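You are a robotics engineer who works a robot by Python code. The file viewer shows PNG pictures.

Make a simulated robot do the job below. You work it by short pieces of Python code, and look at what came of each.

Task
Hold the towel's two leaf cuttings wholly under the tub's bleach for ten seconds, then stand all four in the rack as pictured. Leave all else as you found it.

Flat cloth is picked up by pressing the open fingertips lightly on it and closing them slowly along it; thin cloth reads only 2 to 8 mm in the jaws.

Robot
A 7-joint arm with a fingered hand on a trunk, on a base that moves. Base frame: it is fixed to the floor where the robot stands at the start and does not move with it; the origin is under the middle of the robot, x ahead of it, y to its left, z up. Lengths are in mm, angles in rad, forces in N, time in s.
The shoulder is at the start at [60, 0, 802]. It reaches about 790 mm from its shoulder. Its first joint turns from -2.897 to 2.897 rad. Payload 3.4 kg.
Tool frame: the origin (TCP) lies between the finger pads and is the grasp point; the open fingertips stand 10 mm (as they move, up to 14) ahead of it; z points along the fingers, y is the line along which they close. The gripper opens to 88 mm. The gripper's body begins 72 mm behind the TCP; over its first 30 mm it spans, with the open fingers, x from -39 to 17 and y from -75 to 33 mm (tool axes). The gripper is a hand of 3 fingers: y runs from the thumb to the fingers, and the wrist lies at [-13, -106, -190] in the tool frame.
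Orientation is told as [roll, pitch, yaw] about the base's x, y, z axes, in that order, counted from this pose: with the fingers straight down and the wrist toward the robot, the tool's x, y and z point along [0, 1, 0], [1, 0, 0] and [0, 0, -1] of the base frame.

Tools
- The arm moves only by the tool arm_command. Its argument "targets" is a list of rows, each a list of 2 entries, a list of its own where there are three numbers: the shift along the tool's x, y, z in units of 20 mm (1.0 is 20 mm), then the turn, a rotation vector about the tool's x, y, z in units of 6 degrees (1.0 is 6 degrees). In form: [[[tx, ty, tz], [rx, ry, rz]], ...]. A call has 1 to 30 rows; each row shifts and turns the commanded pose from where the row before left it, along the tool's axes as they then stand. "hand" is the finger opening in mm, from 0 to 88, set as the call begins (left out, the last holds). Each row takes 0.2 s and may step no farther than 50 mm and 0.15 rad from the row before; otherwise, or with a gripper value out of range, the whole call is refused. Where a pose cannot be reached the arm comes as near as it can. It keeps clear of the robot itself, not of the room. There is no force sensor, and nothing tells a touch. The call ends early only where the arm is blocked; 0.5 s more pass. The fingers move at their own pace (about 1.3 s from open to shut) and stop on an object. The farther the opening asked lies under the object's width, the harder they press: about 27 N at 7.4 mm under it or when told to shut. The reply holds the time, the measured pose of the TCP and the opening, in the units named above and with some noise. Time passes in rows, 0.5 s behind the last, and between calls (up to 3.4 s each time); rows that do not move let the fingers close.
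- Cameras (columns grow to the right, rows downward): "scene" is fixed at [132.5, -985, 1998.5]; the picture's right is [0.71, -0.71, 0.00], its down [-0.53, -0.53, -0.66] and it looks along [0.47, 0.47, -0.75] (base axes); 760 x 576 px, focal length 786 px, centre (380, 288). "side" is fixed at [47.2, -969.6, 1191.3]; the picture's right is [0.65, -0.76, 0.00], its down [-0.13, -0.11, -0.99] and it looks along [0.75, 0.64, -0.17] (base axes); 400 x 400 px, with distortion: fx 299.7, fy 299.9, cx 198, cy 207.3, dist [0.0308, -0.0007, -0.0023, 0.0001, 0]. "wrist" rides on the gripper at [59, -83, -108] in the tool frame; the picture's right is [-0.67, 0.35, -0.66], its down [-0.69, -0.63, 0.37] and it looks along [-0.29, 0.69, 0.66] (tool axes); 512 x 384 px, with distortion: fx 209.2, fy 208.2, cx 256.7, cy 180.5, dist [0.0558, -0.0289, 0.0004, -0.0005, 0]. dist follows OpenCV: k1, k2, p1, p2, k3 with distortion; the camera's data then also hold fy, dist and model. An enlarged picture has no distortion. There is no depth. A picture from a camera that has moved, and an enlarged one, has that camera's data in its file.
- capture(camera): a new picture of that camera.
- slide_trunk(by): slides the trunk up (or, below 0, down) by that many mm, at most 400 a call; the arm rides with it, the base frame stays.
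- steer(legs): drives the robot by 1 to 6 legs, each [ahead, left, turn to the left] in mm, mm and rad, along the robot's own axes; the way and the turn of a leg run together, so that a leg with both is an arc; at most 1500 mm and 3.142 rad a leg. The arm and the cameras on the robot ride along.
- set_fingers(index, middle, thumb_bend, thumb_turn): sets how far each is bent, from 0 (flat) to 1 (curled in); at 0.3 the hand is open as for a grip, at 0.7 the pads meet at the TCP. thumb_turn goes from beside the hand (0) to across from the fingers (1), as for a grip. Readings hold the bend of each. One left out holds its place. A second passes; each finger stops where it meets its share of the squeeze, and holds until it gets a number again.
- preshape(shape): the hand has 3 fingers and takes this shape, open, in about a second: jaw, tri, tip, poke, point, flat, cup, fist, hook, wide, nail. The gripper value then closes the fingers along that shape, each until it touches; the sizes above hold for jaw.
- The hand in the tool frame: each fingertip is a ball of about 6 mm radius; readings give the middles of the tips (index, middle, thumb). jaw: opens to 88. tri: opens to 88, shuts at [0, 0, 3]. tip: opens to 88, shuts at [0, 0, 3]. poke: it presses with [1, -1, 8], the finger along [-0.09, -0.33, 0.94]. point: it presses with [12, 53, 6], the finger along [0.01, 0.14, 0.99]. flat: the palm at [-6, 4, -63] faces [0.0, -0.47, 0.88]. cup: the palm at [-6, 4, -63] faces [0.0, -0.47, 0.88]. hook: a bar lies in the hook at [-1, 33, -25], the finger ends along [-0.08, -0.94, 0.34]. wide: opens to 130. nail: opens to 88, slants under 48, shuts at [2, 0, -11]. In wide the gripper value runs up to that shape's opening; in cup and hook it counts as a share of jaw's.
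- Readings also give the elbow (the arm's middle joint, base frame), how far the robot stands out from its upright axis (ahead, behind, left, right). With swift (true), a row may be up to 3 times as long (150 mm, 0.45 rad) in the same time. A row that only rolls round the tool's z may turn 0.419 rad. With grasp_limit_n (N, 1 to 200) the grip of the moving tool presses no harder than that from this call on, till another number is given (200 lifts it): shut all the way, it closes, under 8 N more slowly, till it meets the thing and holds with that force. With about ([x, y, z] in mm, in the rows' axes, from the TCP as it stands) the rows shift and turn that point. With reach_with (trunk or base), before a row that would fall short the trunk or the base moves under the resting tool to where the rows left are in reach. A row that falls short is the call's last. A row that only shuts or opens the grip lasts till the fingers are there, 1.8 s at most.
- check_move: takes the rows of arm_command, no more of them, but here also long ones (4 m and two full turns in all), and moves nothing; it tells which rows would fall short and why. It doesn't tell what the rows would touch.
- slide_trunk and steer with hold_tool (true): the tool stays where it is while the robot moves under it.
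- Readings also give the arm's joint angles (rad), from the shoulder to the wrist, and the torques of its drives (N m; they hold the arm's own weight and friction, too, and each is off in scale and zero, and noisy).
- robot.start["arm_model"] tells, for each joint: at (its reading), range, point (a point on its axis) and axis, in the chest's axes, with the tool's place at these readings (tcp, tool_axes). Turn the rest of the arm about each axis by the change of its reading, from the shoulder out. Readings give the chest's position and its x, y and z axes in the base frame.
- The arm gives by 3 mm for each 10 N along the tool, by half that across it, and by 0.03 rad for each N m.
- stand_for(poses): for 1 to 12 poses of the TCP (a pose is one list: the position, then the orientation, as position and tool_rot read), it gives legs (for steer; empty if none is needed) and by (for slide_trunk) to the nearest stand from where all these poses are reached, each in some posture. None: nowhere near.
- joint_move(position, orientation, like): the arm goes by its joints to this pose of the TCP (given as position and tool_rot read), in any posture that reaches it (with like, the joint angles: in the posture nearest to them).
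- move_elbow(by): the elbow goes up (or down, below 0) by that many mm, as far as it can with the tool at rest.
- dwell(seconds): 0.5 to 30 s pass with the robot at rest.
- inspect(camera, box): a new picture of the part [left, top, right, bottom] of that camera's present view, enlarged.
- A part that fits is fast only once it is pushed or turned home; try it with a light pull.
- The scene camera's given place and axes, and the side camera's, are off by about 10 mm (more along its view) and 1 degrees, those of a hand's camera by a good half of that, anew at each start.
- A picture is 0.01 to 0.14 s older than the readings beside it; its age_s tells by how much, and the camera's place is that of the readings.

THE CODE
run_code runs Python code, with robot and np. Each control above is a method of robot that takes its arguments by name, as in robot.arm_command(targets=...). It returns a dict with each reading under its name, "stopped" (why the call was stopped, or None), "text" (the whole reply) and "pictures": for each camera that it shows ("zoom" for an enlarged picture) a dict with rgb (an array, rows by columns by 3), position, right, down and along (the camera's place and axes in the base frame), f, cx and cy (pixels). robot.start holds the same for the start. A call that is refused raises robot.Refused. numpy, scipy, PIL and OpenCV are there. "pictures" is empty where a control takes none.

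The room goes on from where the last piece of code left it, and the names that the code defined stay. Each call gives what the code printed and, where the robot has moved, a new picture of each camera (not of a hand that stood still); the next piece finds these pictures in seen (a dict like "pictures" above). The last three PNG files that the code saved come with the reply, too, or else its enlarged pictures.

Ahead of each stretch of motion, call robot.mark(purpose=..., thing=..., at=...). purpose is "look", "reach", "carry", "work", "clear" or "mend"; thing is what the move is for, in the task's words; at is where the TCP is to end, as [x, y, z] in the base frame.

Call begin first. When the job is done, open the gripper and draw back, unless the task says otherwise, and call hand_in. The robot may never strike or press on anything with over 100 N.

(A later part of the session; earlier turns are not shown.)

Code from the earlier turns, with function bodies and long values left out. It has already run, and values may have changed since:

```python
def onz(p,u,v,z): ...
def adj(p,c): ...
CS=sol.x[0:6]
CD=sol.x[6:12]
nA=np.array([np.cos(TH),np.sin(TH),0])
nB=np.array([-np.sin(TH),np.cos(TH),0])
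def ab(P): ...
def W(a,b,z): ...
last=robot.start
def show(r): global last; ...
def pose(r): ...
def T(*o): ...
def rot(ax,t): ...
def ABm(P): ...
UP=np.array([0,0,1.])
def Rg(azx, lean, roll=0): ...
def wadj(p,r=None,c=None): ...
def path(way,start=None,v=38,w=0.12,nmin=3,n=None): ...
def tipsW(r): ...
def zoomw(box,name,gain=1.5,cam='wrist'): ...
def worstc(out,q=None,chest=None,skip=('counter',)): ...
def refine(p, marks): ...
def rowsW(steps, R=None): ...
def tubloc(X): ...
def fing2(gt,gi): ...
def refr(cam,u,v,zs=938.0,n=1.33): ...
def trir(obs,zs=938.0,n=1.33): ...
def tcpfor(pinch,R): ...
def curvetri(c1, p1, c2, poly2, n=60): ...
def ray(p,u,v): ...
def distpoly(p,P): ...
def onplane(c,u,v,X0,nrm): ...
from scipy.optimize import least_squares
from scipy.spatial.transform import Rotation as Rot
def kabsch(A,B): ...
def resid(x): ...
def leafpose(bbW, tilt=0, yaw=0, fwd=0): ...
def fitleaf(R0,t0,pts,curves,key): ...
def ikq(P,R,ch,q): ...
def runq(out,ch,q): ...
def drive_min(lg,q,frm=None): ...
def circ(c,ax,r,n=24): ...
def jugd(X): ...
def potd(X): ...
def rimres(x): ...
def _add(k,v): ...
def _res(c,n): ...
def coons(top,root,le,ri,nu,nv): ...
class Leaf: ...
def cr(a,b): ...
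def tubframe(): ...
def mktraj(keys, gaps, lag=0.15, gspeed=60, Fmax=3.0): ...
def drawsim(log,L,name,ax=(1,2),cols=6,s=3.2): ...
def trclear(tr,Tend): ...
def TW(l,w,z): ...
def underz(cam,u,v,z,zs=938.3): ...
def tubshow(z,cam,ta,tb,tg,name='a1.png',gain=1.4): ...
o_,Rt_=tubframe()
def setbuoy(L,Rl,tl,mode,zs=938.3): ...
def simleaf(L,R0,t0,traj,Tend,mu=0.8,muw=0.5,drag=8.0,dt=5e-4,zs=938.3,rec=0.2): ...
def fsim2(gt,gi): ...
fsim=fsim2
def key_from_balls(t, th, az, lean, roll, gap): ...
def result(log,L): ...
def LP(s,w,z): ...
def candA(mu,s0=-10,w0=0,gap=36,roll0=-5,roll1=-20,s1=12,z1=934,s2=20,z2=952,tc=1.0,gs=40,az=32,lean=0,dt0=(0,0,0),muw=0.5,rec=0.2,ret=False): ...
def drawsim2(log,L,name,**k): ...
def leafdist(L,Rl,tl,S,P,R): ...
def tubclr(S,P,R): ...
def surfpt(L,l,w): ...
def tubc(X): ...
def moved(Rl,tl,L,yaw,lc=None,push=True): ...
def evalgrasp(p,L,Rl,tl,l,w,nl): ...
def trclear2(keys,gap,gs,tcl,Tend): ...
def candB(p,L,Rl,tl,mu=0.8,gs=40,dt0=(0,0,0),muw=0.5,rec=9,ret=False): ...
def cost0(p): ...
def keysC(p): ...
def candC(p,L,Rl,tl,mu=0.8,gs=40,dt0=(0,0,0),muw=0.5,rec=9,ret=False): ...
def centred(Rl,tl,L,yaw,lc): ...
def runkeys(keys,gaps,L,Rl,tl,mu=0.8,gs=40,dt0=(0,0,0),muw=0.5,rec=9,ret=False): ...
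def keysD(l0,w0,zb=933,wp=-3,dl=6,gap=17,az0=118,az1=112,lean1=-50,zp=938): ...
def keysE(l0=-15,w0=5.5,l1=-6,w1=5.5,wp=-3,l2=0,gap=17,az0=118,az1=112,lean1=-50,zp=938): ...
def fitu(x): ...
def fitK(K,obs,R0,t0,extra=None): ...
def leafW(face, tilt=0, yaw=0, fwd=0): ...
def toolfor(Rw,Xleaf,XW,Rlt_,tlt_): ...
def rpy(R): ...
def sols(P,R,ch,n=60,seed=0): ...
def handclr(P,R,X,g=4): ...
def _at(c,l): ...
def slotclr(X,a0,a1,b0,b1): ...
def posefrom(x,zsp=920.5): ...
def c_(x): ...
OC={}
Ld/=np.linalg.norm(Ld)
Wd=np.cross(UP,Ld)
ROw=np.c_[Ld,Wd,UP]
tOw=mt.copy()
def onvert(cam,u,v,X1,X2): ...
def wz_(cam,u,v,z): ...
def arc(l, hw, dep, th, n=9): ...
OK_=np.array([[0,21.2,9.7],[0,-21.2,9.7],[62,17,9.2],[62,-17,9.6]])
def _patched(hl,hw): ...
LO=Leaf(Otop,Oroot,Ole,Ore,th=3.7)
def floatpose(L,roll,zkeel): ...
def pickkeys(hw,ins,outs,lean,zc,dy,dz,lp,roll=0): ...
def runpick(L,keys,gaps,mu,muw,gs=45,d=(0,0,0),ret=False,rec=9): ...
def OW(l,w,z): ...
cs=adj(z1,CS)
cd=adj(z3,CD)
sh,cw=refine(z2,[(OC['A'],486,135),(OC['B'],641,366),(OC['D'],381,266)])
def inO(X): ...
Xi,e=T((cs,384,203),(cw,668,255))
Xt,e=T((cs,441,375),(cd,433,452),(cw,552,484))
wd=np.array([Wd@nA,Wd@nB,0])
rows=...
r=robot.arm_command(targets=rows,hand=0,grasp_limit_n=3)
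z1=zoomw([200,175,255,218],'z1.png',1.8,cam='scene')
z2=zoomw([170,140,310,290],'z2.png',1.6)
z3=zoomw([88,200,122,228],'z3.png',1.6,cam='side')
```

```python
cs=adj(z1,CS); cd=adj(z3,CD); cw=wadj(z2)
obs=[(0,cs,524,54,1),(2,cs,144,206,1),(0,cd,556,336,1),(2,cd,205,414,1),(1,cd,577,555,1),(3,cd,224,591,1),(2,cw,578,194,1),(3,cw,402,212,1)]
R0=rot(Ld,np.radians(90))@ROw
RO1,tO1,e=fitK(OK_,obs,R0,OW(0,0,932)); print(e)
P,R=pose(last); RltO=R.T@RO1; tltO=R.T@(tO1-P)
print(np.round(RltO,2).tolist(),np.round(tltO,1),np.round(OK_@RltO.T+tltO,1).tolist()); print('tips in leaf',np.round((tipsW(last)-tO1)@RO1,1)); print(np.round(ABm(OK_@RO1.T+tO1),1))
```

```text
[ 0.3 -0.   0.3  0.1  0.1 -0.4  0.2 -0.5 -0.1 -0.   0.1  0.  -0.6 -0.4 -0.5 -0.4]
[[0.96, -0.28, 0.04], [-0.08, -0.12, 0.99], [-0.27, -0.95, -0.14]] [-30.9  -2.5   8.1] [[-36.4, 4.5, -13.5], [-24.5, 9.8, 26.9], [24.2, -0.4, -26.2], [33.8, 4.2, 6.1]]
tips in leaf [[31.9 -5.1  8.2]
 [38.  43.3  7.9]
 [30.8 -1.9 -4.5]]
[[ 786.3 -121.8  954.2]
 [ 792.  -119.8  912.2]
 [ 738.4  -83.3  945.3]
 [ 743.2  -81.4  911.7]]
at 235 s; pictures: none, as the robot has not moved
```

```python
def relsim(L,Rlt,tlt,keys,gaps,mu,ret=False,rec=9,Te=2.4):
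    R=Rt_.T@Rg(*keys[0][2]); tr=mktraj(keys,gaps,gspeed=65)
    log,tf=simleaf(L,R@Rlt,keys[0][1]+R@tlt,tr,Te,mu=mu,rec=rec)
    if ret: return log
    e=log[-1]; tr=mktraj(keys,gaps,gspeed=65); st={}; m=99
    for t in np.arange(0,Te,0.04):
        C,rad=tr(t,st); m=min(m,(tubc(C)-rad).min())
    return np.round(e[1][:,2],2).tolist(),np.round(e[1][:,0],2).tolist(),np.round(e[1]@L.c+e[2],0).tolist(),round(m,1)
a=(97,-16,-14); P0=np.array([0,-7,937.])
keys=[(0,P0,a),(0.3,P0,a),(0.5,P0+[0,2,1],a),(1.3,P0+[0,15,21],a),(1.7,P0+[0,16,38],a)]; gaps=[(0,np.array([9,-1])),(0.02,16)]
R=Rt_.T@Rg(*a); print('leaf clr',tubc(P0+(LO.V@RltO.T+tltO)@R.T).min())
for mode,roll,zk in (('shell',0,931),('box',0,925),('box',18,922),('box',-18,922)):
    print(mode,roll,np.round(setbuoy(LO,*floatpose(LO,roll,zk),mode)[0],2))
    for mu in (0.6,1.2): print('   ',mu,relsim(LO,RltO,tltO,keys,gaps,mu))
log=relsim(LO,RltO,tltO,keys,gaps,1.2,ret=True,rec=0.2); drawsim2(log[:12],LO,'a2.png',ax=(1,2),cols=4)
```

```text
leaf clr 7.479842143878045
shell 0 0.91
    0.6 ([0.0, 0.0, 1.0], [1.0, -0.07, 0.0], [-3.0, -6.0, 935.0], np.float64(2.9))
    1.2 ([0.0, 0.0, 1.0], [1.0, -0.06, 0.0], [-2.0, -4.0, 935.0], np.float64(2.9))
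box 0 1.0
    0.6 ([-0.0, -0.0, 1.0], [1.0, -0.05, 0.0], [-1.0, -4.0, 919.0], np.float64(2.9))
    1.2 ([-0.0, -0.0, 1.0], [1.0, -0.05, 0.0], [-1.0, -4.0, 919.0], np.float64(2.9))
box 18 1.0
    0.6 ([-0.02, -0.37, 0.93], [1.0, -0.05, 0.0], [-2.0, -4.0, 923.0], np.float64(2.9))
    1.2 ([-0.02, -0.37, 0.93], [1.0, -0.06, -0.0], [-1.0, -4.0, 923.0], np.float64(2.9))
box -18 1.0
    0.6 ([0.02, 0.37, 0.93], [1.0, -0.05, 0.0], [-1.0, -4.0, 923.0], np.float64(2.9))
    1.2 ([0.02, 0.37, 0.93], [1.0, -0.05, 0.0], [-1.0, -4.0, 923.0], np.float64(2.9))
at 235 s; pictures: a2.png
```

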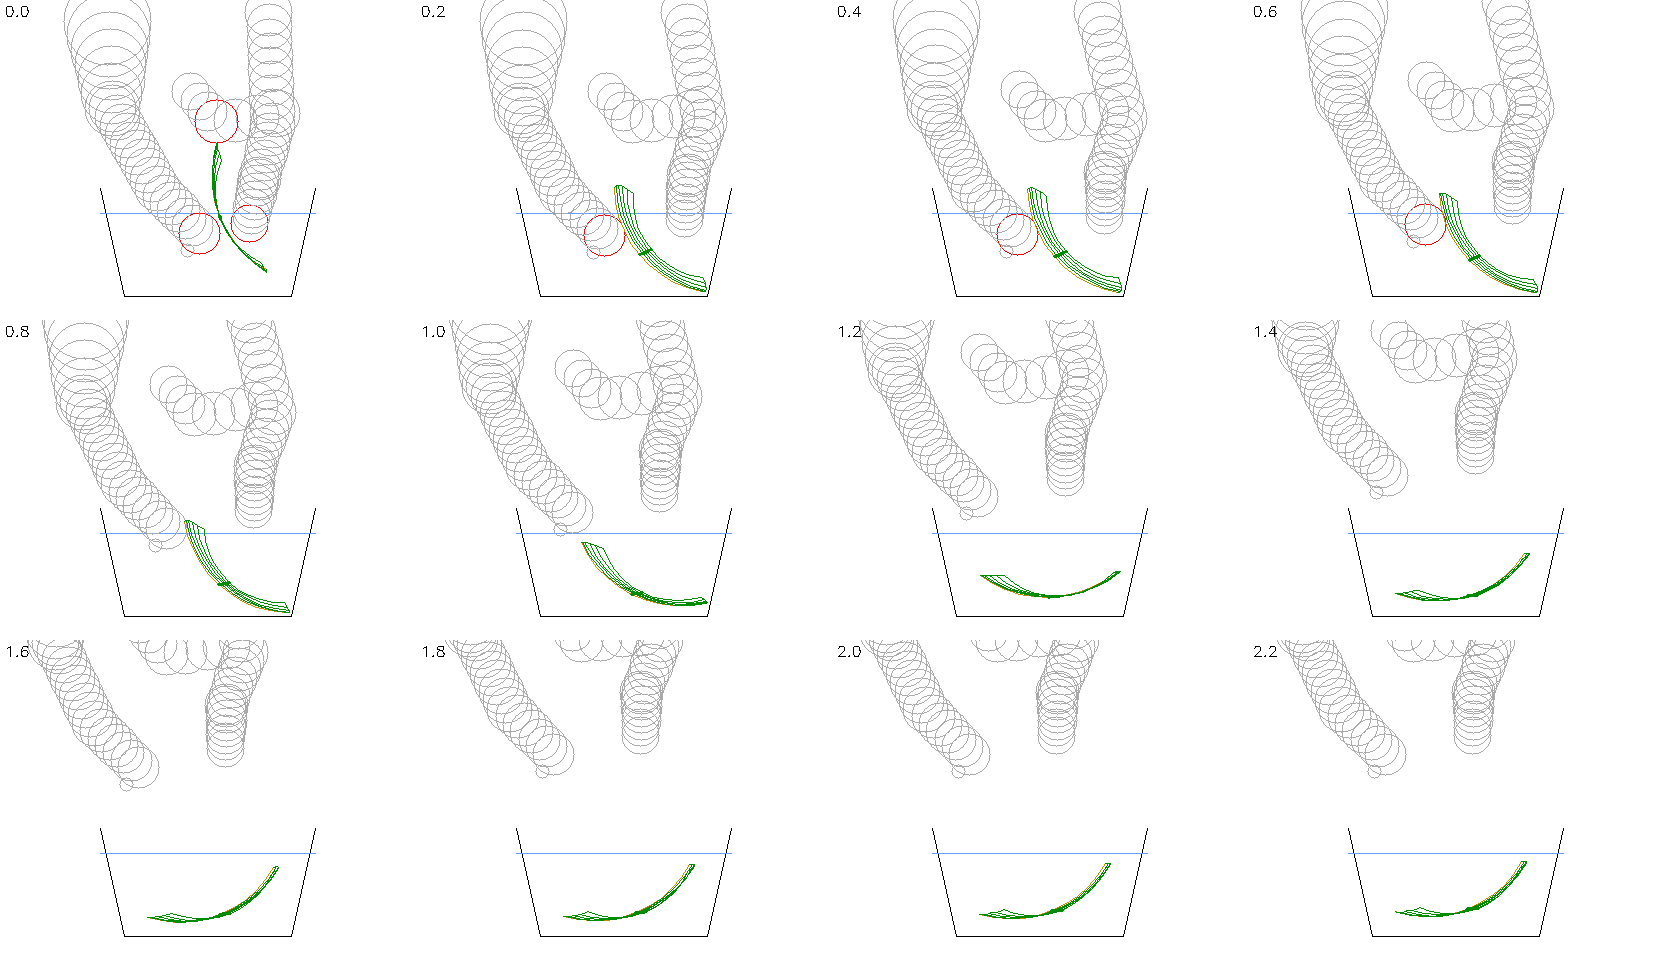

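```python
a=(97,-16,-14); P0=np.array([0,-7,935.5]); Ra=Rg(*a)
P,R=pose(last)
way=[(P+UP*32,R),(W(764,-140,982),Rg(125,-19,-4)),(TW(4,-3,980),Rg(100,-16,-13)),(TW(0,-6,952),Ra),(TW(*P0),Ra)]
rows,out=path(way,v=22,w=0.12); print(len(rows),worstc(out,skip=('counter','tub')))
print([round(tubc(tubloc(p+(LO.V@RltO.T+tltO)@R_.T)).min(),0) if (p+(LO.V@RltO.T+tltO)@R_.T)[:,2].min()>946 or np.abs(tubloc(p)[0,0])<10 else 'out' for p,R_ in out])
print([np.round(ab(p),0).tolist() for p,_ in out])
cm=robot.check_move(targets=rows); print(cm['text'])
```

```text
11 ((29, 'scoop', 22), np.float64(0.0), array([ 1.5, -1.2,  1.6,  2.4,  2.1,  0.6, -1.4]))
['out', 'out', np.float64(44.0), np.float64(27.0), np.float64(18.0), np.float64(18.0), np.float64(21.0), np.float64(25.0), np.float64(16.0), np.float64(11.0), np.float64(6.0)]
[[762.0, -105.0, 940.0], [762.0, -105.0, 958.0], [763.0, -116.0, 974.0], [764.0, -140.0, 982.0], [765.0, -166.0, 982.0], [765.0, -195.0, 982.0], [766.0, -220.0, 981.0], [767.0, -233.0, 980.0], [770.0, -236.0, 959.0], [771.0, -236.0, 942.0], [771.0, -236.0, 936.0]]
every row is in reach
fingertips at the last pose, as now bent (base frame): [[811.0, 11.0, 933.0], [793.0, 8.0, 977.0], [800.0, 4.0, 931.0]]
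at 235 s; pictures: scene, wrist, side
```

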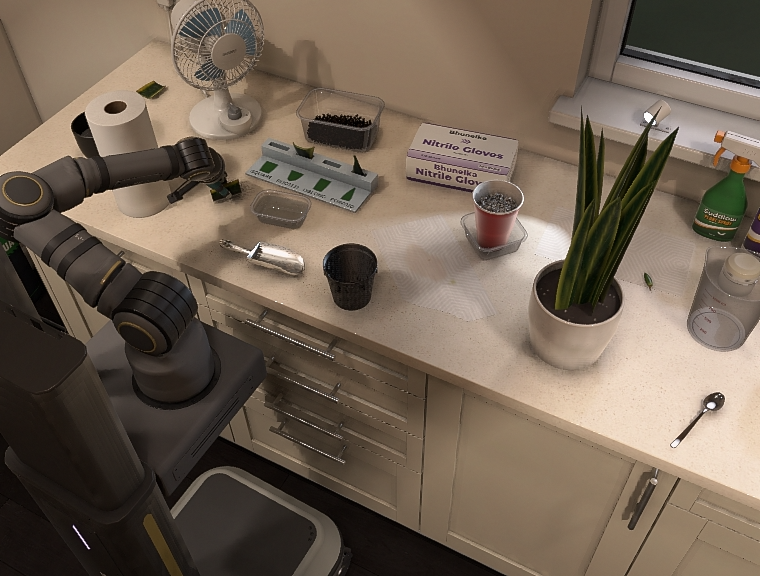

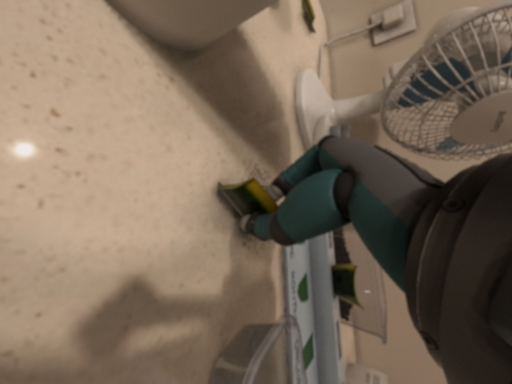

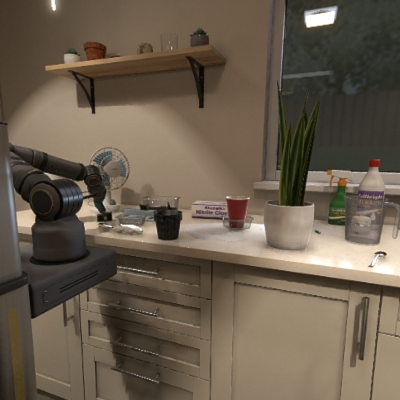

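```python
rowsA,outA=path(way[:3],v=22,w=0.12); rowsB,outB=path(way[3:],start=outA[-1],v=11)
robot.mark(purpose='carry',thing='oblong cutting into the bleach tub',at=[float(x) for x in TW(*P0)])
r=robot.arm_command(targets=rowsA+rowsB); show(r); print(r['fingertips'],tubloc(pose(r)[0]))
z1=zoomw([255,180,315,232],'z1.png',1.5,cam='scene'); z2=zoomw([170,120,310,280],'z2.png',1.6)
```

```text
{'t': 238.6, 'stopped': None, 'position': [806.7, 8.7, 935.9], 'tool_rot': [-0.277, -0.245, 0.431], 'finger_gap': 0.0, 'joint angles': [1.464, -1.148, 1.585, 2.407, 2.161, 0.588, -1.475], 'robot x, y, heading': [369.2, -177.5, 0.281], 'stands out': [498.0, 262.0, 317.0, 261.0], 'trunk travel left (down, up)': [-545.0, 45.0]} ab [ 771.2 -237.   935.9] elbow [ 375.2  -46.5 1176.6]
[[1.2, 3.6, 4.6], [-6.2, -3.1, -44.6], [0.0, -9.0, 2.4]] [[ -0.8  -6.5 935.9]]
at 239 s; pictures: scene, wrist, side, z1.png, z2.png
```

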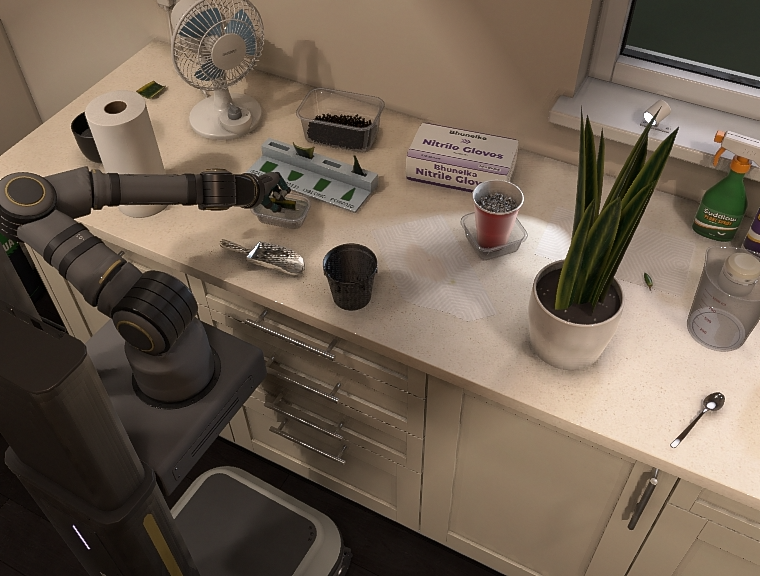

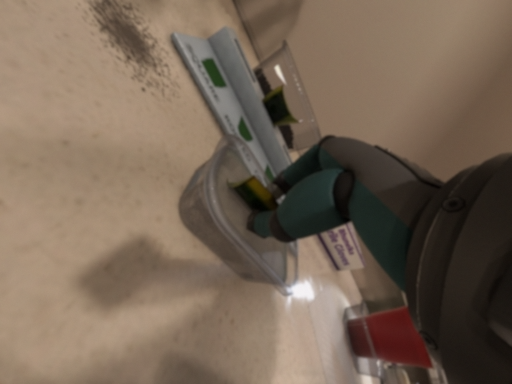

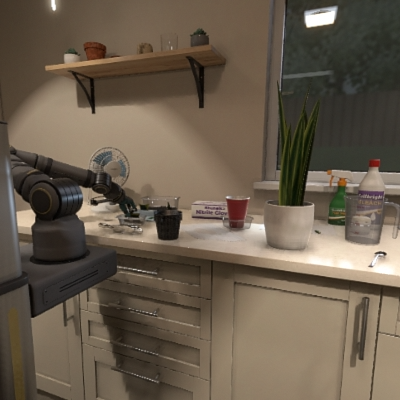

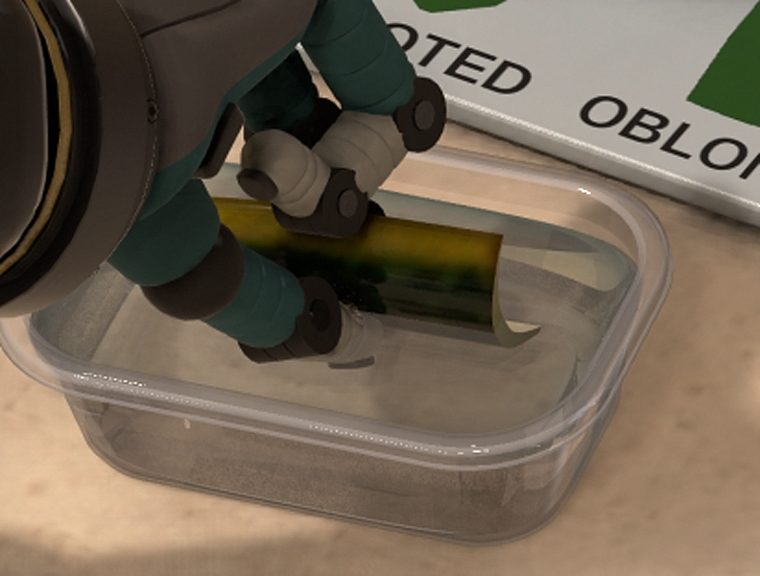

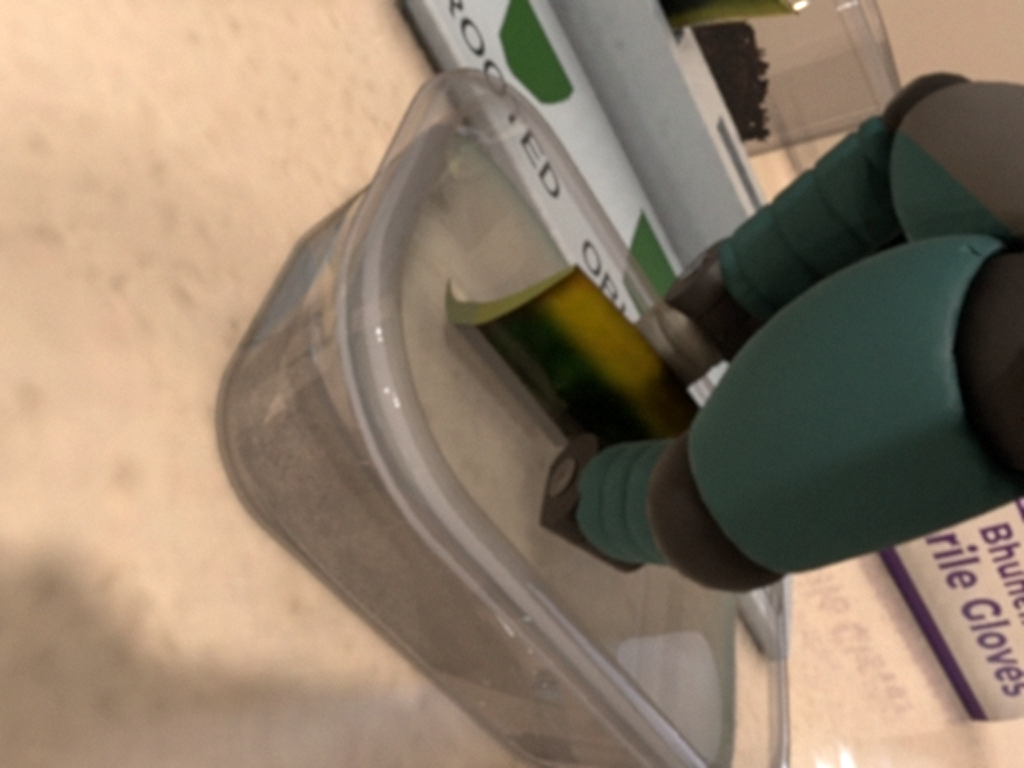

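```python
P,R=pose(last); Pc=tubloc(P)[0]
rowsA,outA=path([(TW(*(Pc+[0,2,1])),Ra)],n=1)
rowsB,outB=path([(TW(*(Pc+[0,15,21])),Ra)],start=outA[-1],n=4)
rowsC,outC=path([(TW(0,0,963),Rg(101.5,-5,0))],start=outB[-1],v=6,w=0.09)
print(len(rowsC),[np.round(tubloc(p)[0],0).tolist() for p,_ in outA+outB+outC])
robot.mark(purpose='work',thing='lay the oblong cutting flat in the bleach',at=[float(x) for x in outC[-1][0]])
r=robot.arm_command(targets=rowsA+rowsB+rowsC,hand=16); show(r); print(r['fingertips'])
z1=zoomw([255,188,315,232],'z1.png',1.5,cam='scene'); z2=zoomw([170,120,310,280],'z2.png',1.6); z3=zoomw([115,205,150,235],'z3.png',1.6,cam='side')
```

```text
5 [[-1.0, -5.0, 937.0], [-1.0, -2.0, 941.0], [-1.0, 2.0, 947.0], [-1.0, 7.0, 954.0], [-1.0, 8.0, 957.0], [-1.0, 7.0, 958.0], [-0.0, 5.0, 959.0], [-0.0, 3.0, 961.0], [-0.0, 1.0, 962.0], [-0.0, -0.0, 963.0]]
{'t': 241.3, 'stopped': None, 'position': [800.3, 7.0, 963.2], 'tool_rot': [-0.088, -0.002, 0.511], 'finger_gap': 13.5, 'joint angles': [1.634, -0.876, 1.489, 2.234, 1.566, 0.817, -1.241], 'robot x, y, heading': [369.2, -177.5, 0.281], 'stands out': [503.0, 262.0, 274.0, 261.0], 'trunk travel left (down, up)': [-545.0, 45.0]} ab [ 764.5 -236.6  963.2] elbow [ 409.5  -91.4 1239.7]
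[[-0.5, 13.7, 3.7], [-7.4, -3.3, -40.2], [0.8, -15.0, 3.1]]
at 241 s; pictures: scene, wrist, side, z1.png, z2.png, z3.png
```

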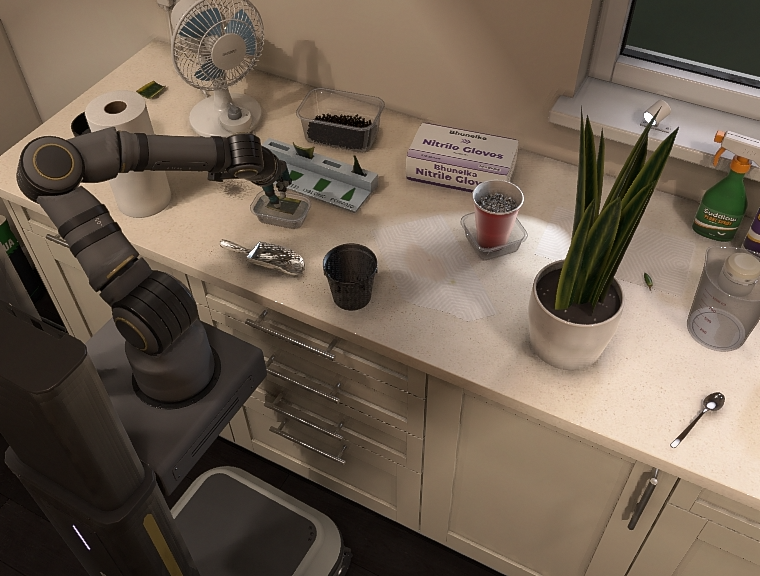

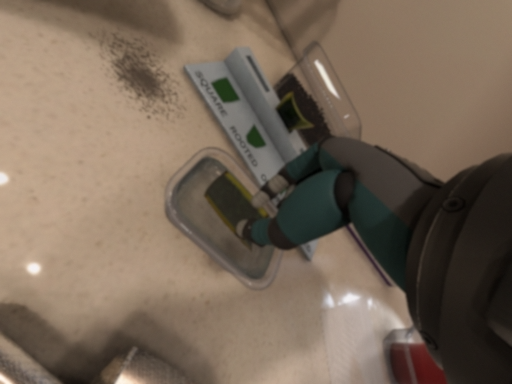

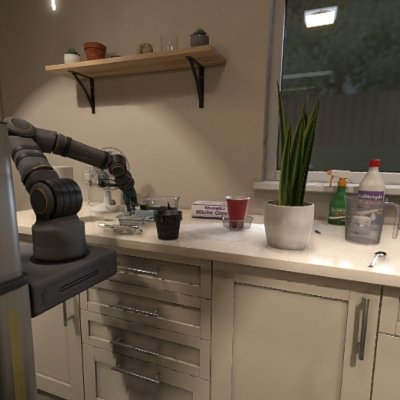

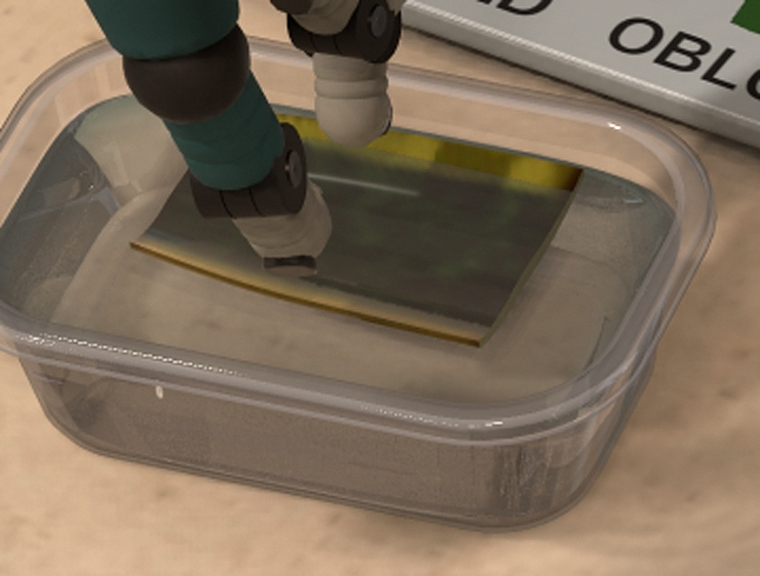

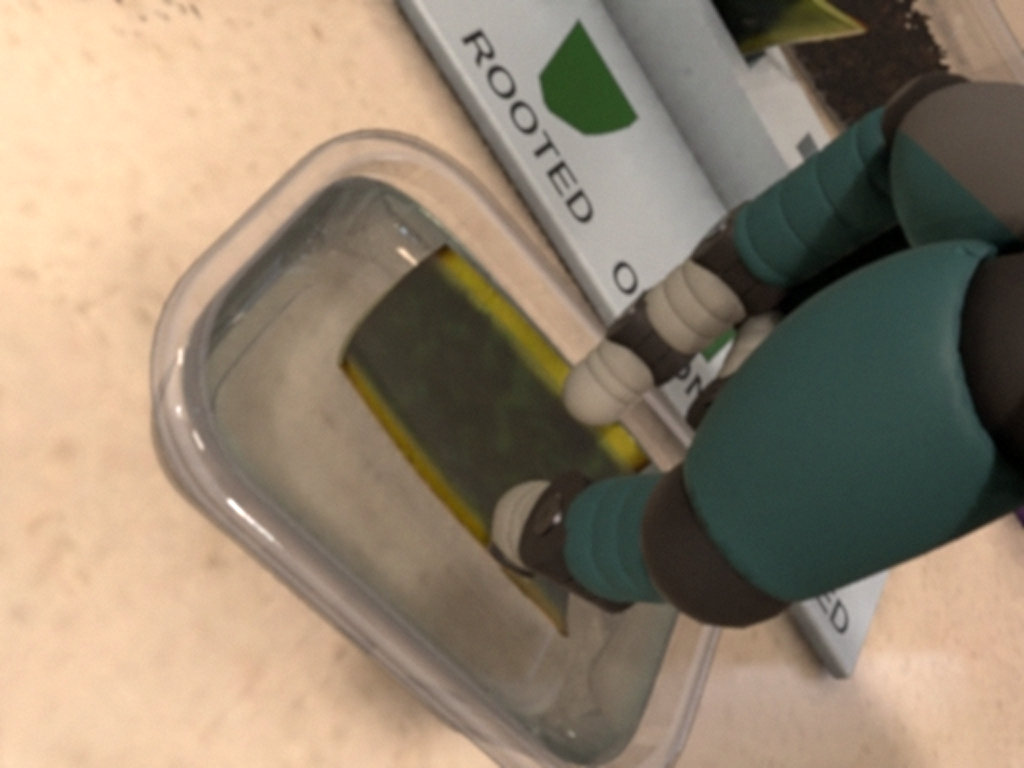

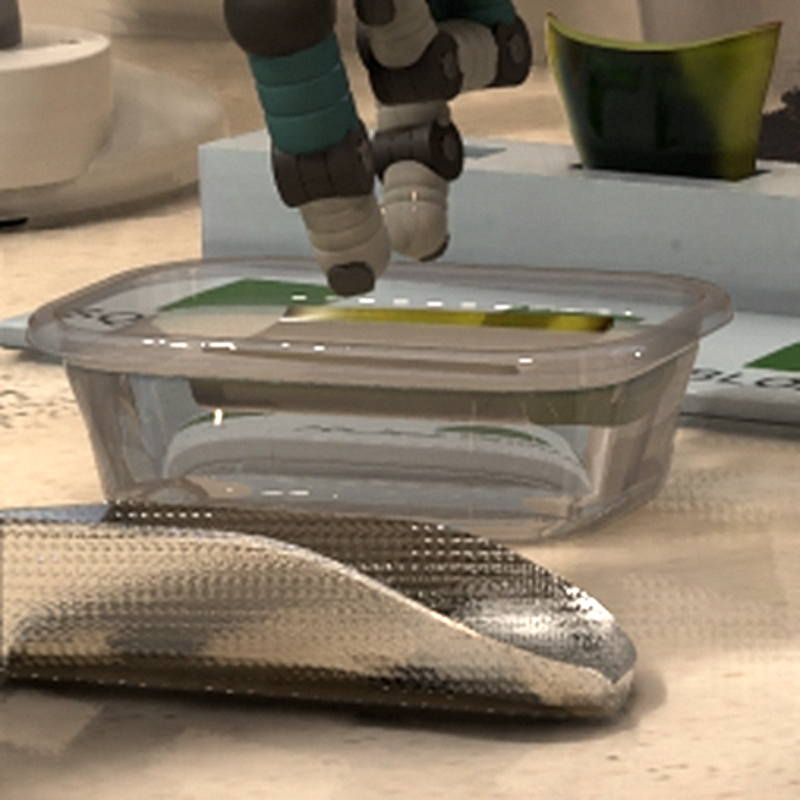

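```python
cs=adj(z1,CS); cd=adj(z3,CD); cw=wadj(z2)
obs=[(0,cs,480,345,1),(0,cw,566,636,1),(1,cs,584,171,1),(1,cw,650,462,.5),(2,cs,130,245,1),(2,cw,341,364,1),(3,cw,446,246,1)]
RO2,tO2,e=fitK(OK_,obs,Rt_.copy(),TW(-31,-8,931)); print(e)
Ro_t=Rt_.T@RO2; to_t=Rt_.T@(tO2-o_); print(np.round(Ro_t,2).tolist(),np.round(to_t,1)); print(np.round(OK_@Ro_t.T+to_t,1).tolist(),'centre',np.round(Ro_t@LO.c+to_t,1))
print('tips',np.round(tubloc(tipsW(last)),1).tolist())
Xi,e=T((cs,354,112),(cw,599,391),(cd,418,228)); print('index',tubloc(W(*Xi)),e)
Xt,e=T((cs,293,229),(cw,532,520),(cd,352,256)); print('thumb',tubloc(W(*Xt)),e)
print(setbuoy(LO,Ro_t,to_t,'shell'))
c=Ro_t@LO.c+to_t
for mode in ('shell','box'):
  setbuoy(LO,Ro_t,to_t,mode)
  for gap in (5,14):
    for mu,dl in ((0.5,0),(0.5,3),(0.9,3)):
        a=(101.5,0,0); P=np.array([c[0]+dl,c[1],0.])
        keys=[(0,P+[0,0,948],a),(1.8,P+[0,5,928],a),(3.2,P+[0,5,928],a)]
        log,tf=simleaf(LO,Ro_t,to_t,mktraj(keys,[(0,gap)]),3.2,mu=mu,rec=9); e=log[-1]
        print(mode,gap,mu,dl,np.round((OK_@e[1].T+e[2])[:,2],0),np.round(e[1]@LO.c+e[2],0),round(tf,2))
```

```text
[-0.1  0.3  0.8  0.2  0.   0.6  0.3 -0.1 -0.   0.7  0.  -0.2  0.1 -1.1]
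[[1.0, 0.04, 0.0], [-0.04, 1.0, -0.0], [-0.0, 0.0, 1.0]] [-31.6  -8.  931.4]
[[-30.7, 13.1, 941.1], [-32.5, -29.2, 941.0], [31.0, 6.3, 940.6], [29.6, -27.6, 940.9]] centre [ -1.6  -9.3 935.3]
tips [[0.0, -13.8, 959.6], [-3.0, 3.3, 1003.9], [1.3, 14.9, 960.0]]
index [[ -1.8 -13.5 959.6]] [0.7, 0.4, 0.4]
thumb [[ -1.7  14.4 959.4]] [0.6, 0.3, 0.4]
(np.float64(0.8883063490304337), array([ 0., -0.,  0.]))
shell 5 0.5 0 [923. 925. 921. 923.] [ -2.  -5. 917.] 0.0
shell 5 0.5 3 [923. 925. 921. 923.] [ -2.  -5. 917.] 0.0
shell 5 0.9 3 [923. 925. 921. 923.] [ -2.  -5. 917.] 0.0
shell 14 0.5 0 [920. 923. 920. 923.] [ -2.  -5. 916.] 0.12
shell 14 0.5 3 [921. 923. 920. 922.] [ -1.  -5. 916.] 0.1
shell 14 0.9 3 [920. 923. 920. 922.] [ -1.  -5. 916.] 0.19
box 5 0.5 0 [922. 924. 922. 924.] [ -2.  -5. 917.] 0
box 5 0.5 3 [923. 925. 920. 923.] [ -2.  -5. 917.] 0.0
box 5 0.9 3 [923. 925. 920. 923.] [ -2.  -5. 917.] 0.0
box 14 0.5 0 [921. 923. 920. 922.] [ -2.  -5. 916.] 0.13
box 14 0.5 3 [920. 923. 920. 923.] [ -1.  -5. 916.] 0.12
box 14 0.9 3 [920. 923. 920. 923.] [ -1.  -5. 916.] 0.18
at 241 s; pictures: none, as the robot has not moved
```

```python
Rp=Rg(101.5,-5,0); l0=0.0
rowsA,outA=path([(TW(l0,-9.3,948),Rp)],v=7)
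rowsB,outB=path([(TW(l0,-6.0,931),Rp)],start=outA[-1],v=2.5)
S=fsim(8,8); print(len(rowsA),len(rowsB),min((tubc(tubloc(p+S[:,:3]@R_.T))-S[:,3]).min() for p,R_ in outA+outB),worstc(outA+outB,skip=('counter','tub')))
robot.mark(purpose='work',thing='hold the oblong cutting under the bleach',at=[float(x) for x in outB[-1][0]])
r=robot.arm_command(targets=rowsA+rowsB,hand=8); show(r); print(np.round(tubloc(tipsW(r)),1).tolist())
z1=zoomw([255,188,315,232],'z1.png',1.5,cam='scene'); z2=zoomw([170,120,310,280],'z2.png',1.6); z3=zoomw([115,205,150,235],'z3.png',1.6,cam='side')
```

```text
4 9 2.7836808611567125 ((39, 'scoop', 22), np.float64(0.1), array([ 1.7, -0.9,  1.6,  2.2,  1.7,  0.8, -1.3]))
{'t': 244.2, 'stopped': None, 'position': [806.2, 7.9, 930.5], 'tool_rot': [-0.088, -0.004, 0.511], 'finger_gap': 7.5, 'joint angles': [1.714, -0.885, 1.623, 2.238, 1.693, 0.759, -1.339], 'robot x, y, heading': [369.2, -177.5, 0.281], 'stands out': [509.0, 262.0, 274.0, 261.0], 'trunk travel left (down, up)': [-545.0, 45.0]} ab [ 770.4 -237.6  930.5] elbow [ 427.2  -90.9 1236.8]
[[-2.3, -15.3, 927.4], [-4.5, -2.5, 970.2], [-0.9, 4.5, 927.4]]
at 244 s; pictures: scene, wrist, side, z1.png, z2.png, z3.png
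```

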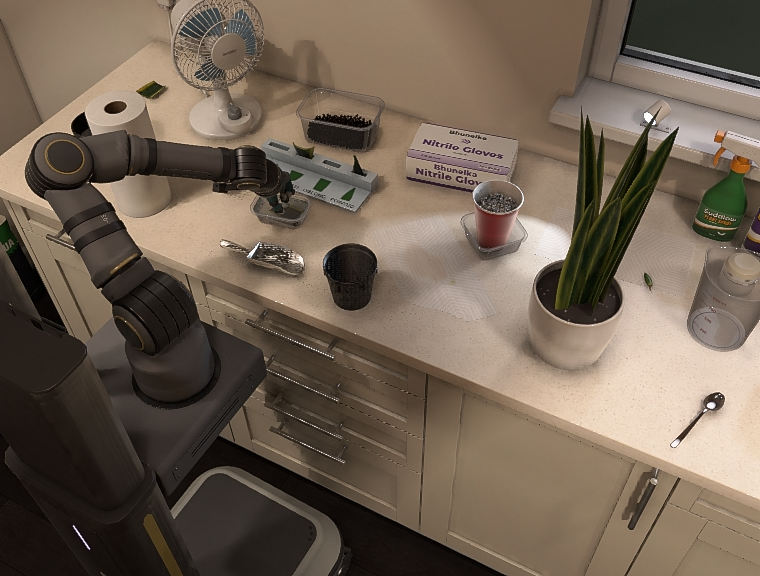

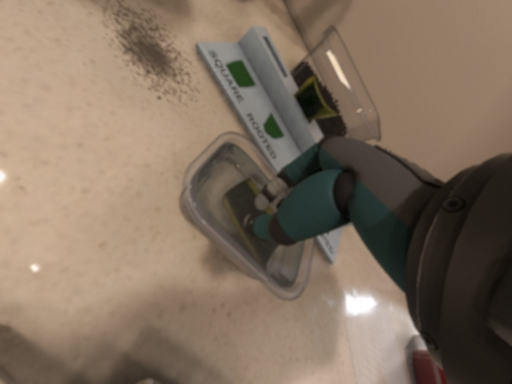

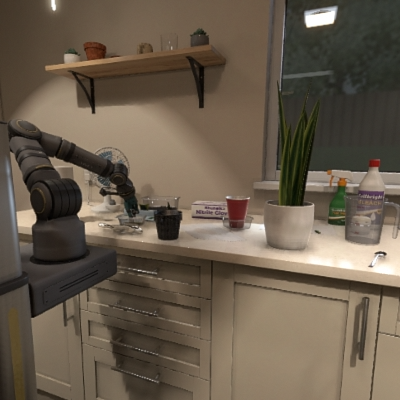

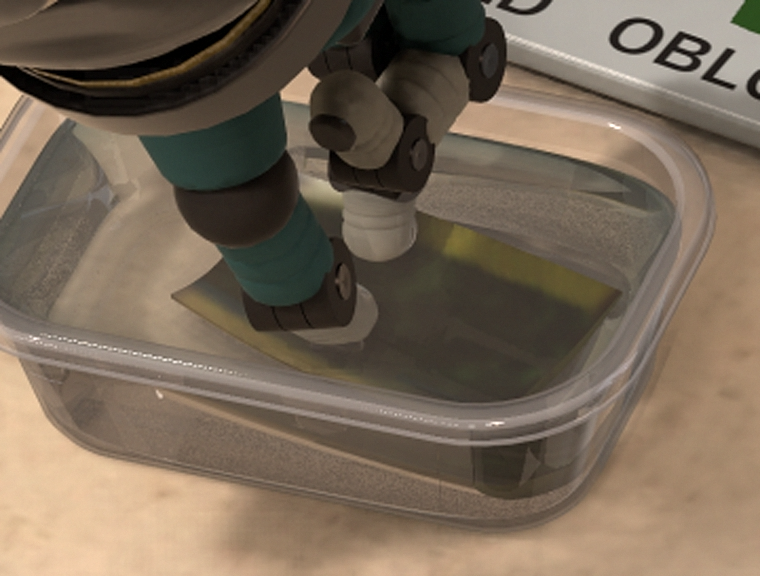

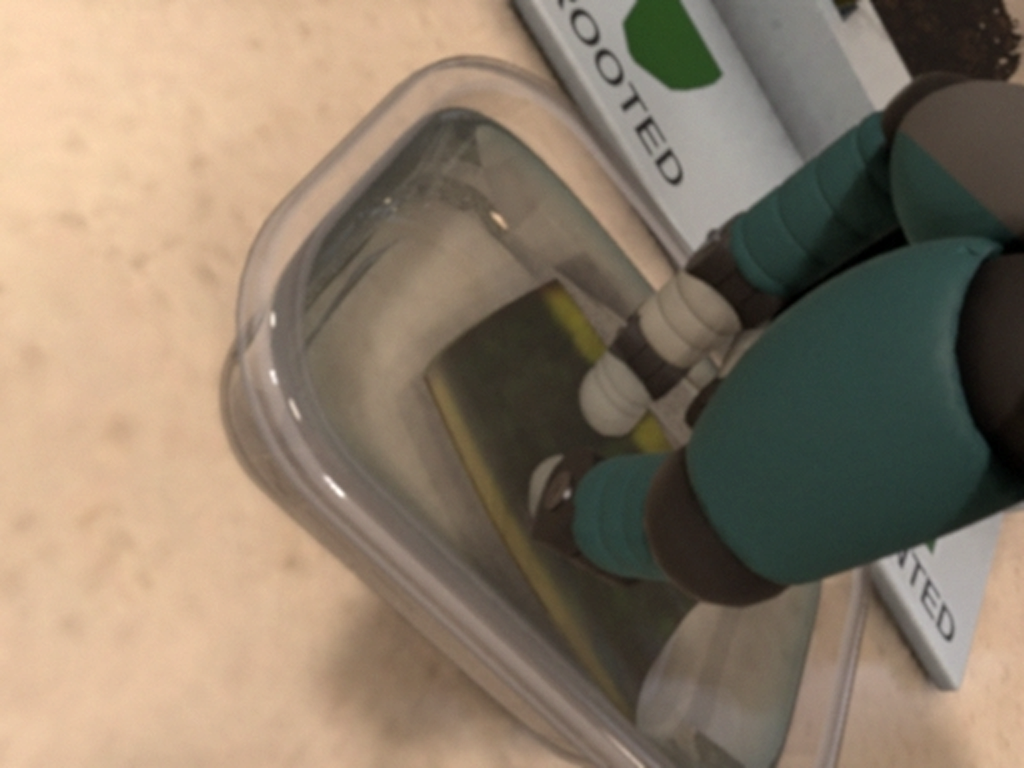

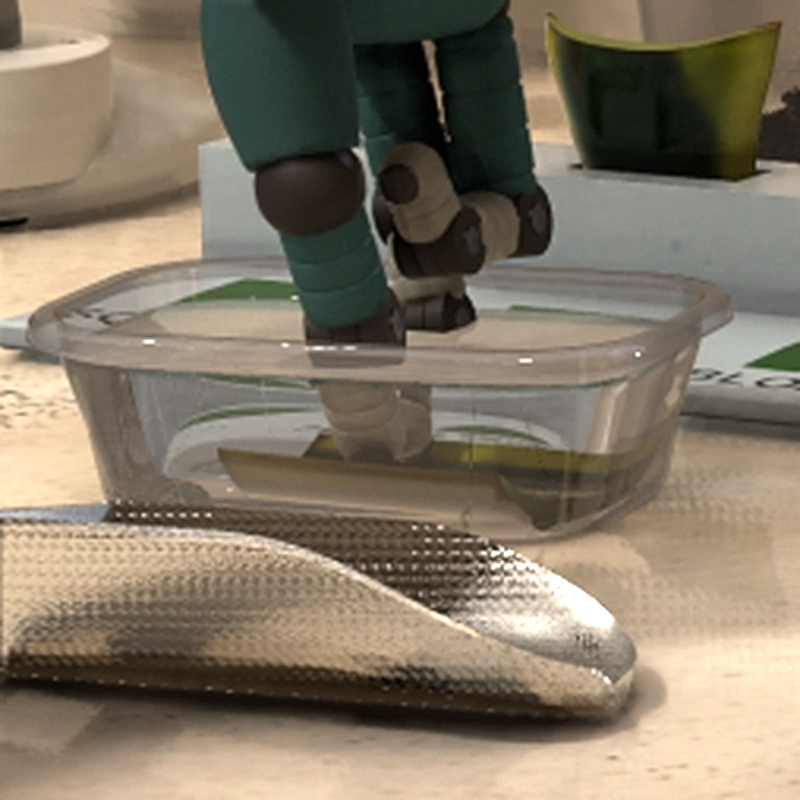

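```python
cs=adj(z1,CS); cw=wadj(z2)
def fitU(K,obs,R0,t0,zs=938.3,reg=0.0):
    def f(x):
        R=Rot.from_rotvec(x[:3]).as_matrix()@R0; t=t0+x[3:]; res=[]
        for i,cam,u,v,wt in obs:
            X=R@K[i]+t
            if X[2]<zs: p,d=refr(cam,u,v,zs)
            else: p=np.array(cam['position']); d=onz(cam,u,v,900); d=(W(*d) if np.linalg.norm(W(*d)-X)<np.linalg.norm(d-X) else d)-p
            d=d/np.linalg.norm(d); e=X-p; res+=list((e-d*(e@d))*wt)
        return np.r_[res,x[:3]*reg]
    o=least_squares(f,np.zeros(6)); return Rot.from_rotvec(o.x[:3]).as_matrix()@R0,t0+o.x[3:],np.round(o.fun,1)
obs=[(1,cs,622,293,1),(2,cs,171,295,1),(2,cw,427,374,1),(3,cw,556,279,1),(0,cw,637,720,1)]
RO3,tO3,e=fitU(OK_,obs,RO2,tO2-UP*16); print(e)
Ro3=Rt_.T@RO3; to3=Rt_.T@(tO3-o_); print(np.round(Ro3,2).tolist(),np.round(OK_@Ro3.T+to3,1).tolist(),'centre',np.round(Ro3@LO.c+to3,1))
print('tips in leaf',np.round((tipsW(last)-tO3)@RO3,1))
```

```text
[ 0.3 -0.5 -0.1 -0.5 -0.7 -0.6  0.4  1.6  0.3  0.   1.2  0.1 -0.3 -1.6  0.4 -0.   0.  -0. ]
[[0.96, 0.29, 0.06], [-0.28, 0.96, -0.09], [-0.09, 0.06, 0.99]] [[-31.4, 24.9, 927.8], [-43.7, -15.6, 925.1], [26.5, 3.4, 921.8], [16.8, -29.1, 920.0]] centre [ -9.2  -3.3 918.1]
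tips in leaf [[39.2 -8.9 14.6]
 [29.9  5.5 55.9]
 [35.  10.4 13. ]]
at 244 s; pictures: none, as the robot has not moved
```

```python
r=robot.dwell(seconds=11); show(r); print(r['fingertips'])
z1=zoomw([255,188,315,232],'z1.png',1.5,cam='scene'); z2=zoomw([180,130,320,300],'z2.png',1.6); z3=zoomw([115,205,150,235],'z3.png',1.6,cam='side')
```

```text
{'t': 255.2, 'stopped': None, 'position': [806.1, 7.8, 930.4], 'tool_rot': [-0.088, -0.004, 0.511], 'finger_gap': 8.1, 'joint angles': [1.714, -0.883, 1.623, 2.238, 1.693, 0.759, -1.34], 'robot x, y, heading': [369.2, -177.5, 0.281], 'stands out': [509.0, 262.0, 274.0, 261.0], 'trunk travel left (down, up)': [-545.0, 45.0]} ab [ 770.3 -237.7  930.4] elbow [ 427.2  -90.9 1236.8]
[[1.1, 9.5, 3.6], [-6.9, -2.7, -40.3], [0.7, -9.9, 3.5]]
at 255 s; pictures: scene, wrist, side, z1.png, z2.png, z3.png
```

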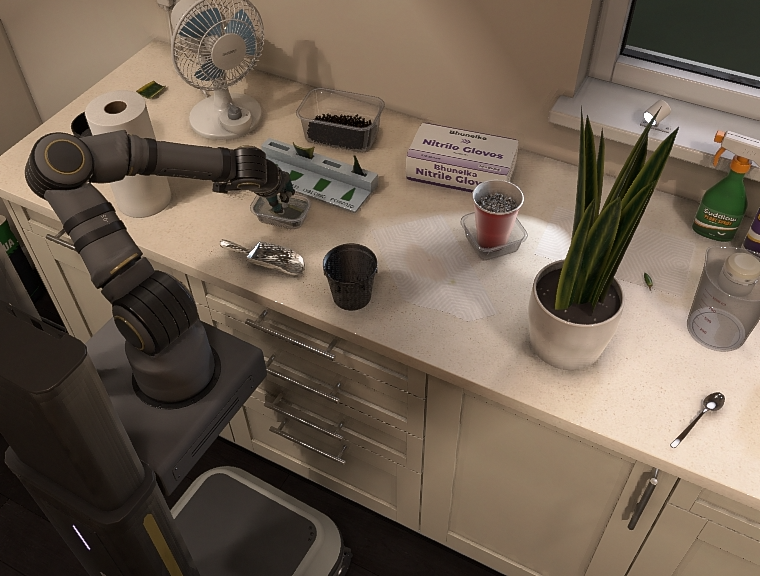

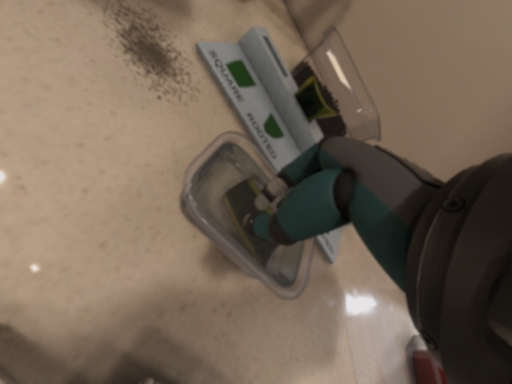

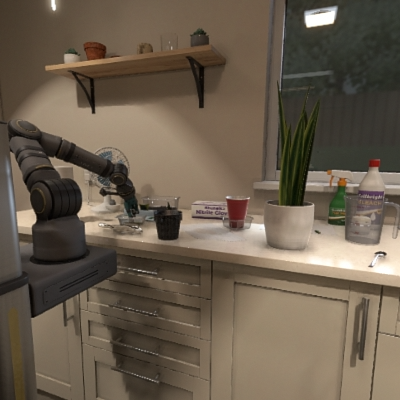

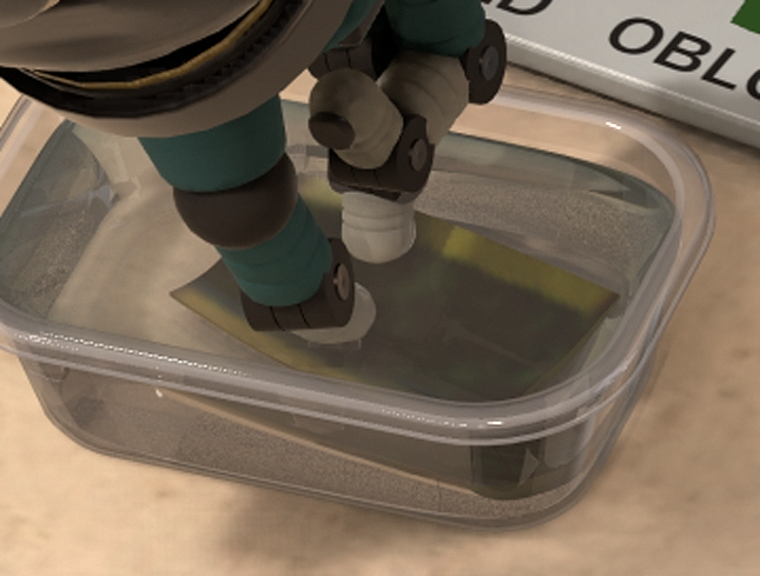

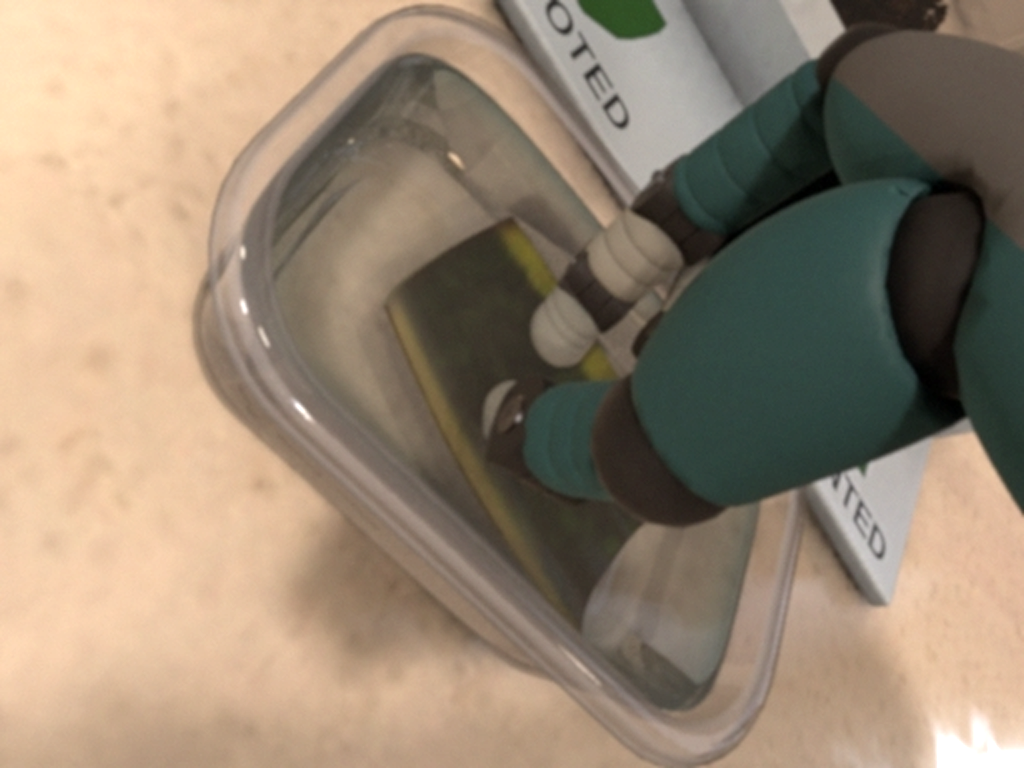

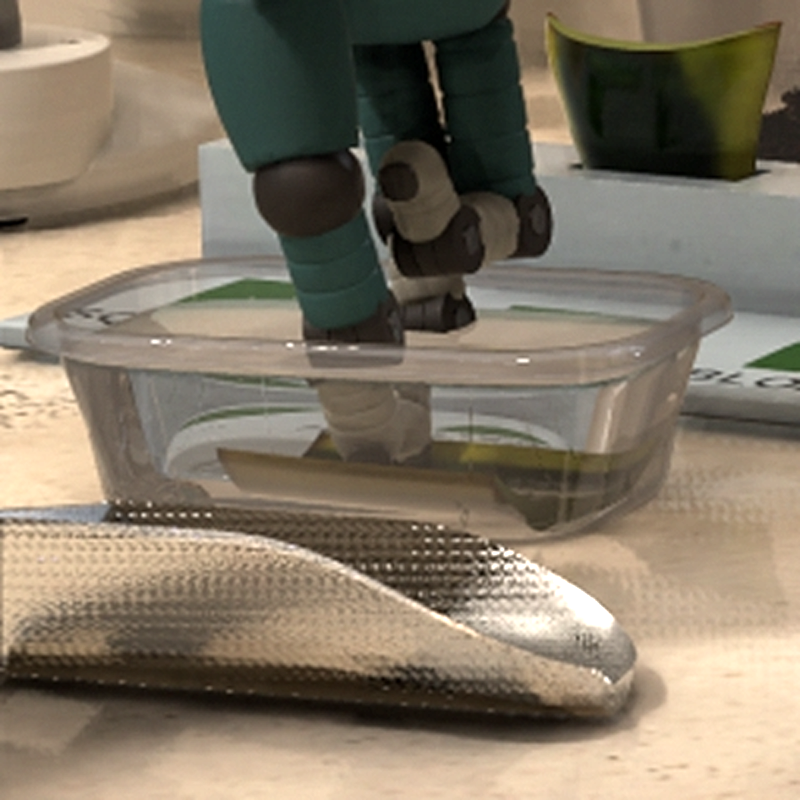

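```python
setbuoy(LO,Ro_t,to_t,'box')
Pc=np.array([-2.0,-5.5,930.5])
for name,keys in (('drag',[(0,Pc,(101.5,-5,0)),(0.3,Pc,(101.5,-5,0)),(1.7,Pc+[20,0,2],(112,-5,0)),(2.5,Pc+[22,-2,20],(112,-5,0))]),
                  ('dragrise',[(0,Pc,(101.5,-5,0)),(0.3,Pc,(101.5,-5,0)),(1.7,Pc+[20,-2,12],(112,-5,0)),(2.3,Pc+[22,-2,24],(112,-5,0))])):
  for mode in ('box','shell'):
    setbuoy(LO,Ro_t,to_t,mode)
    for mu in (0.4,0.9):
        log,tf=simleaf(LO,Ro3,to3+[0,0.5,2.0],mktraj(keys,[(0,8)]),3.6,mu=mu,rec=9); e=log[-1]
        print(name,mode,mu,np.round(e[1]@LO.c+e[2],0),'yaw',round(np.degrees(np.arctan2(e[1][1,0],e[1][0,0]))),round(tf,2))
```

```text
drag box 0.4 [  3.  -1. 935.] yaw -25 0.4
drag box 0.9 [ 11.  -6. 935.] yaw -5 0.41
drag shell 0.4 [  1.  -1. 935.] yaw -22 0.4
drag shell 0.9 [ 10.  -6. 935.] yaw -5 0.43
dragrise box 0.4 [  6.  -4. 935.] yaw -17 0.4
dragrise box 0.9 [ 10.  -6. 935.] yaw -5 0.41
dragrise shell 0.4 [  3.  -3. 935.] yaw -22 0.4
dragrise shell 0.9 [  9.  -6. 935.] yaw -5 0.43
at 255 s; pictures: none, as the robot has not moved
```

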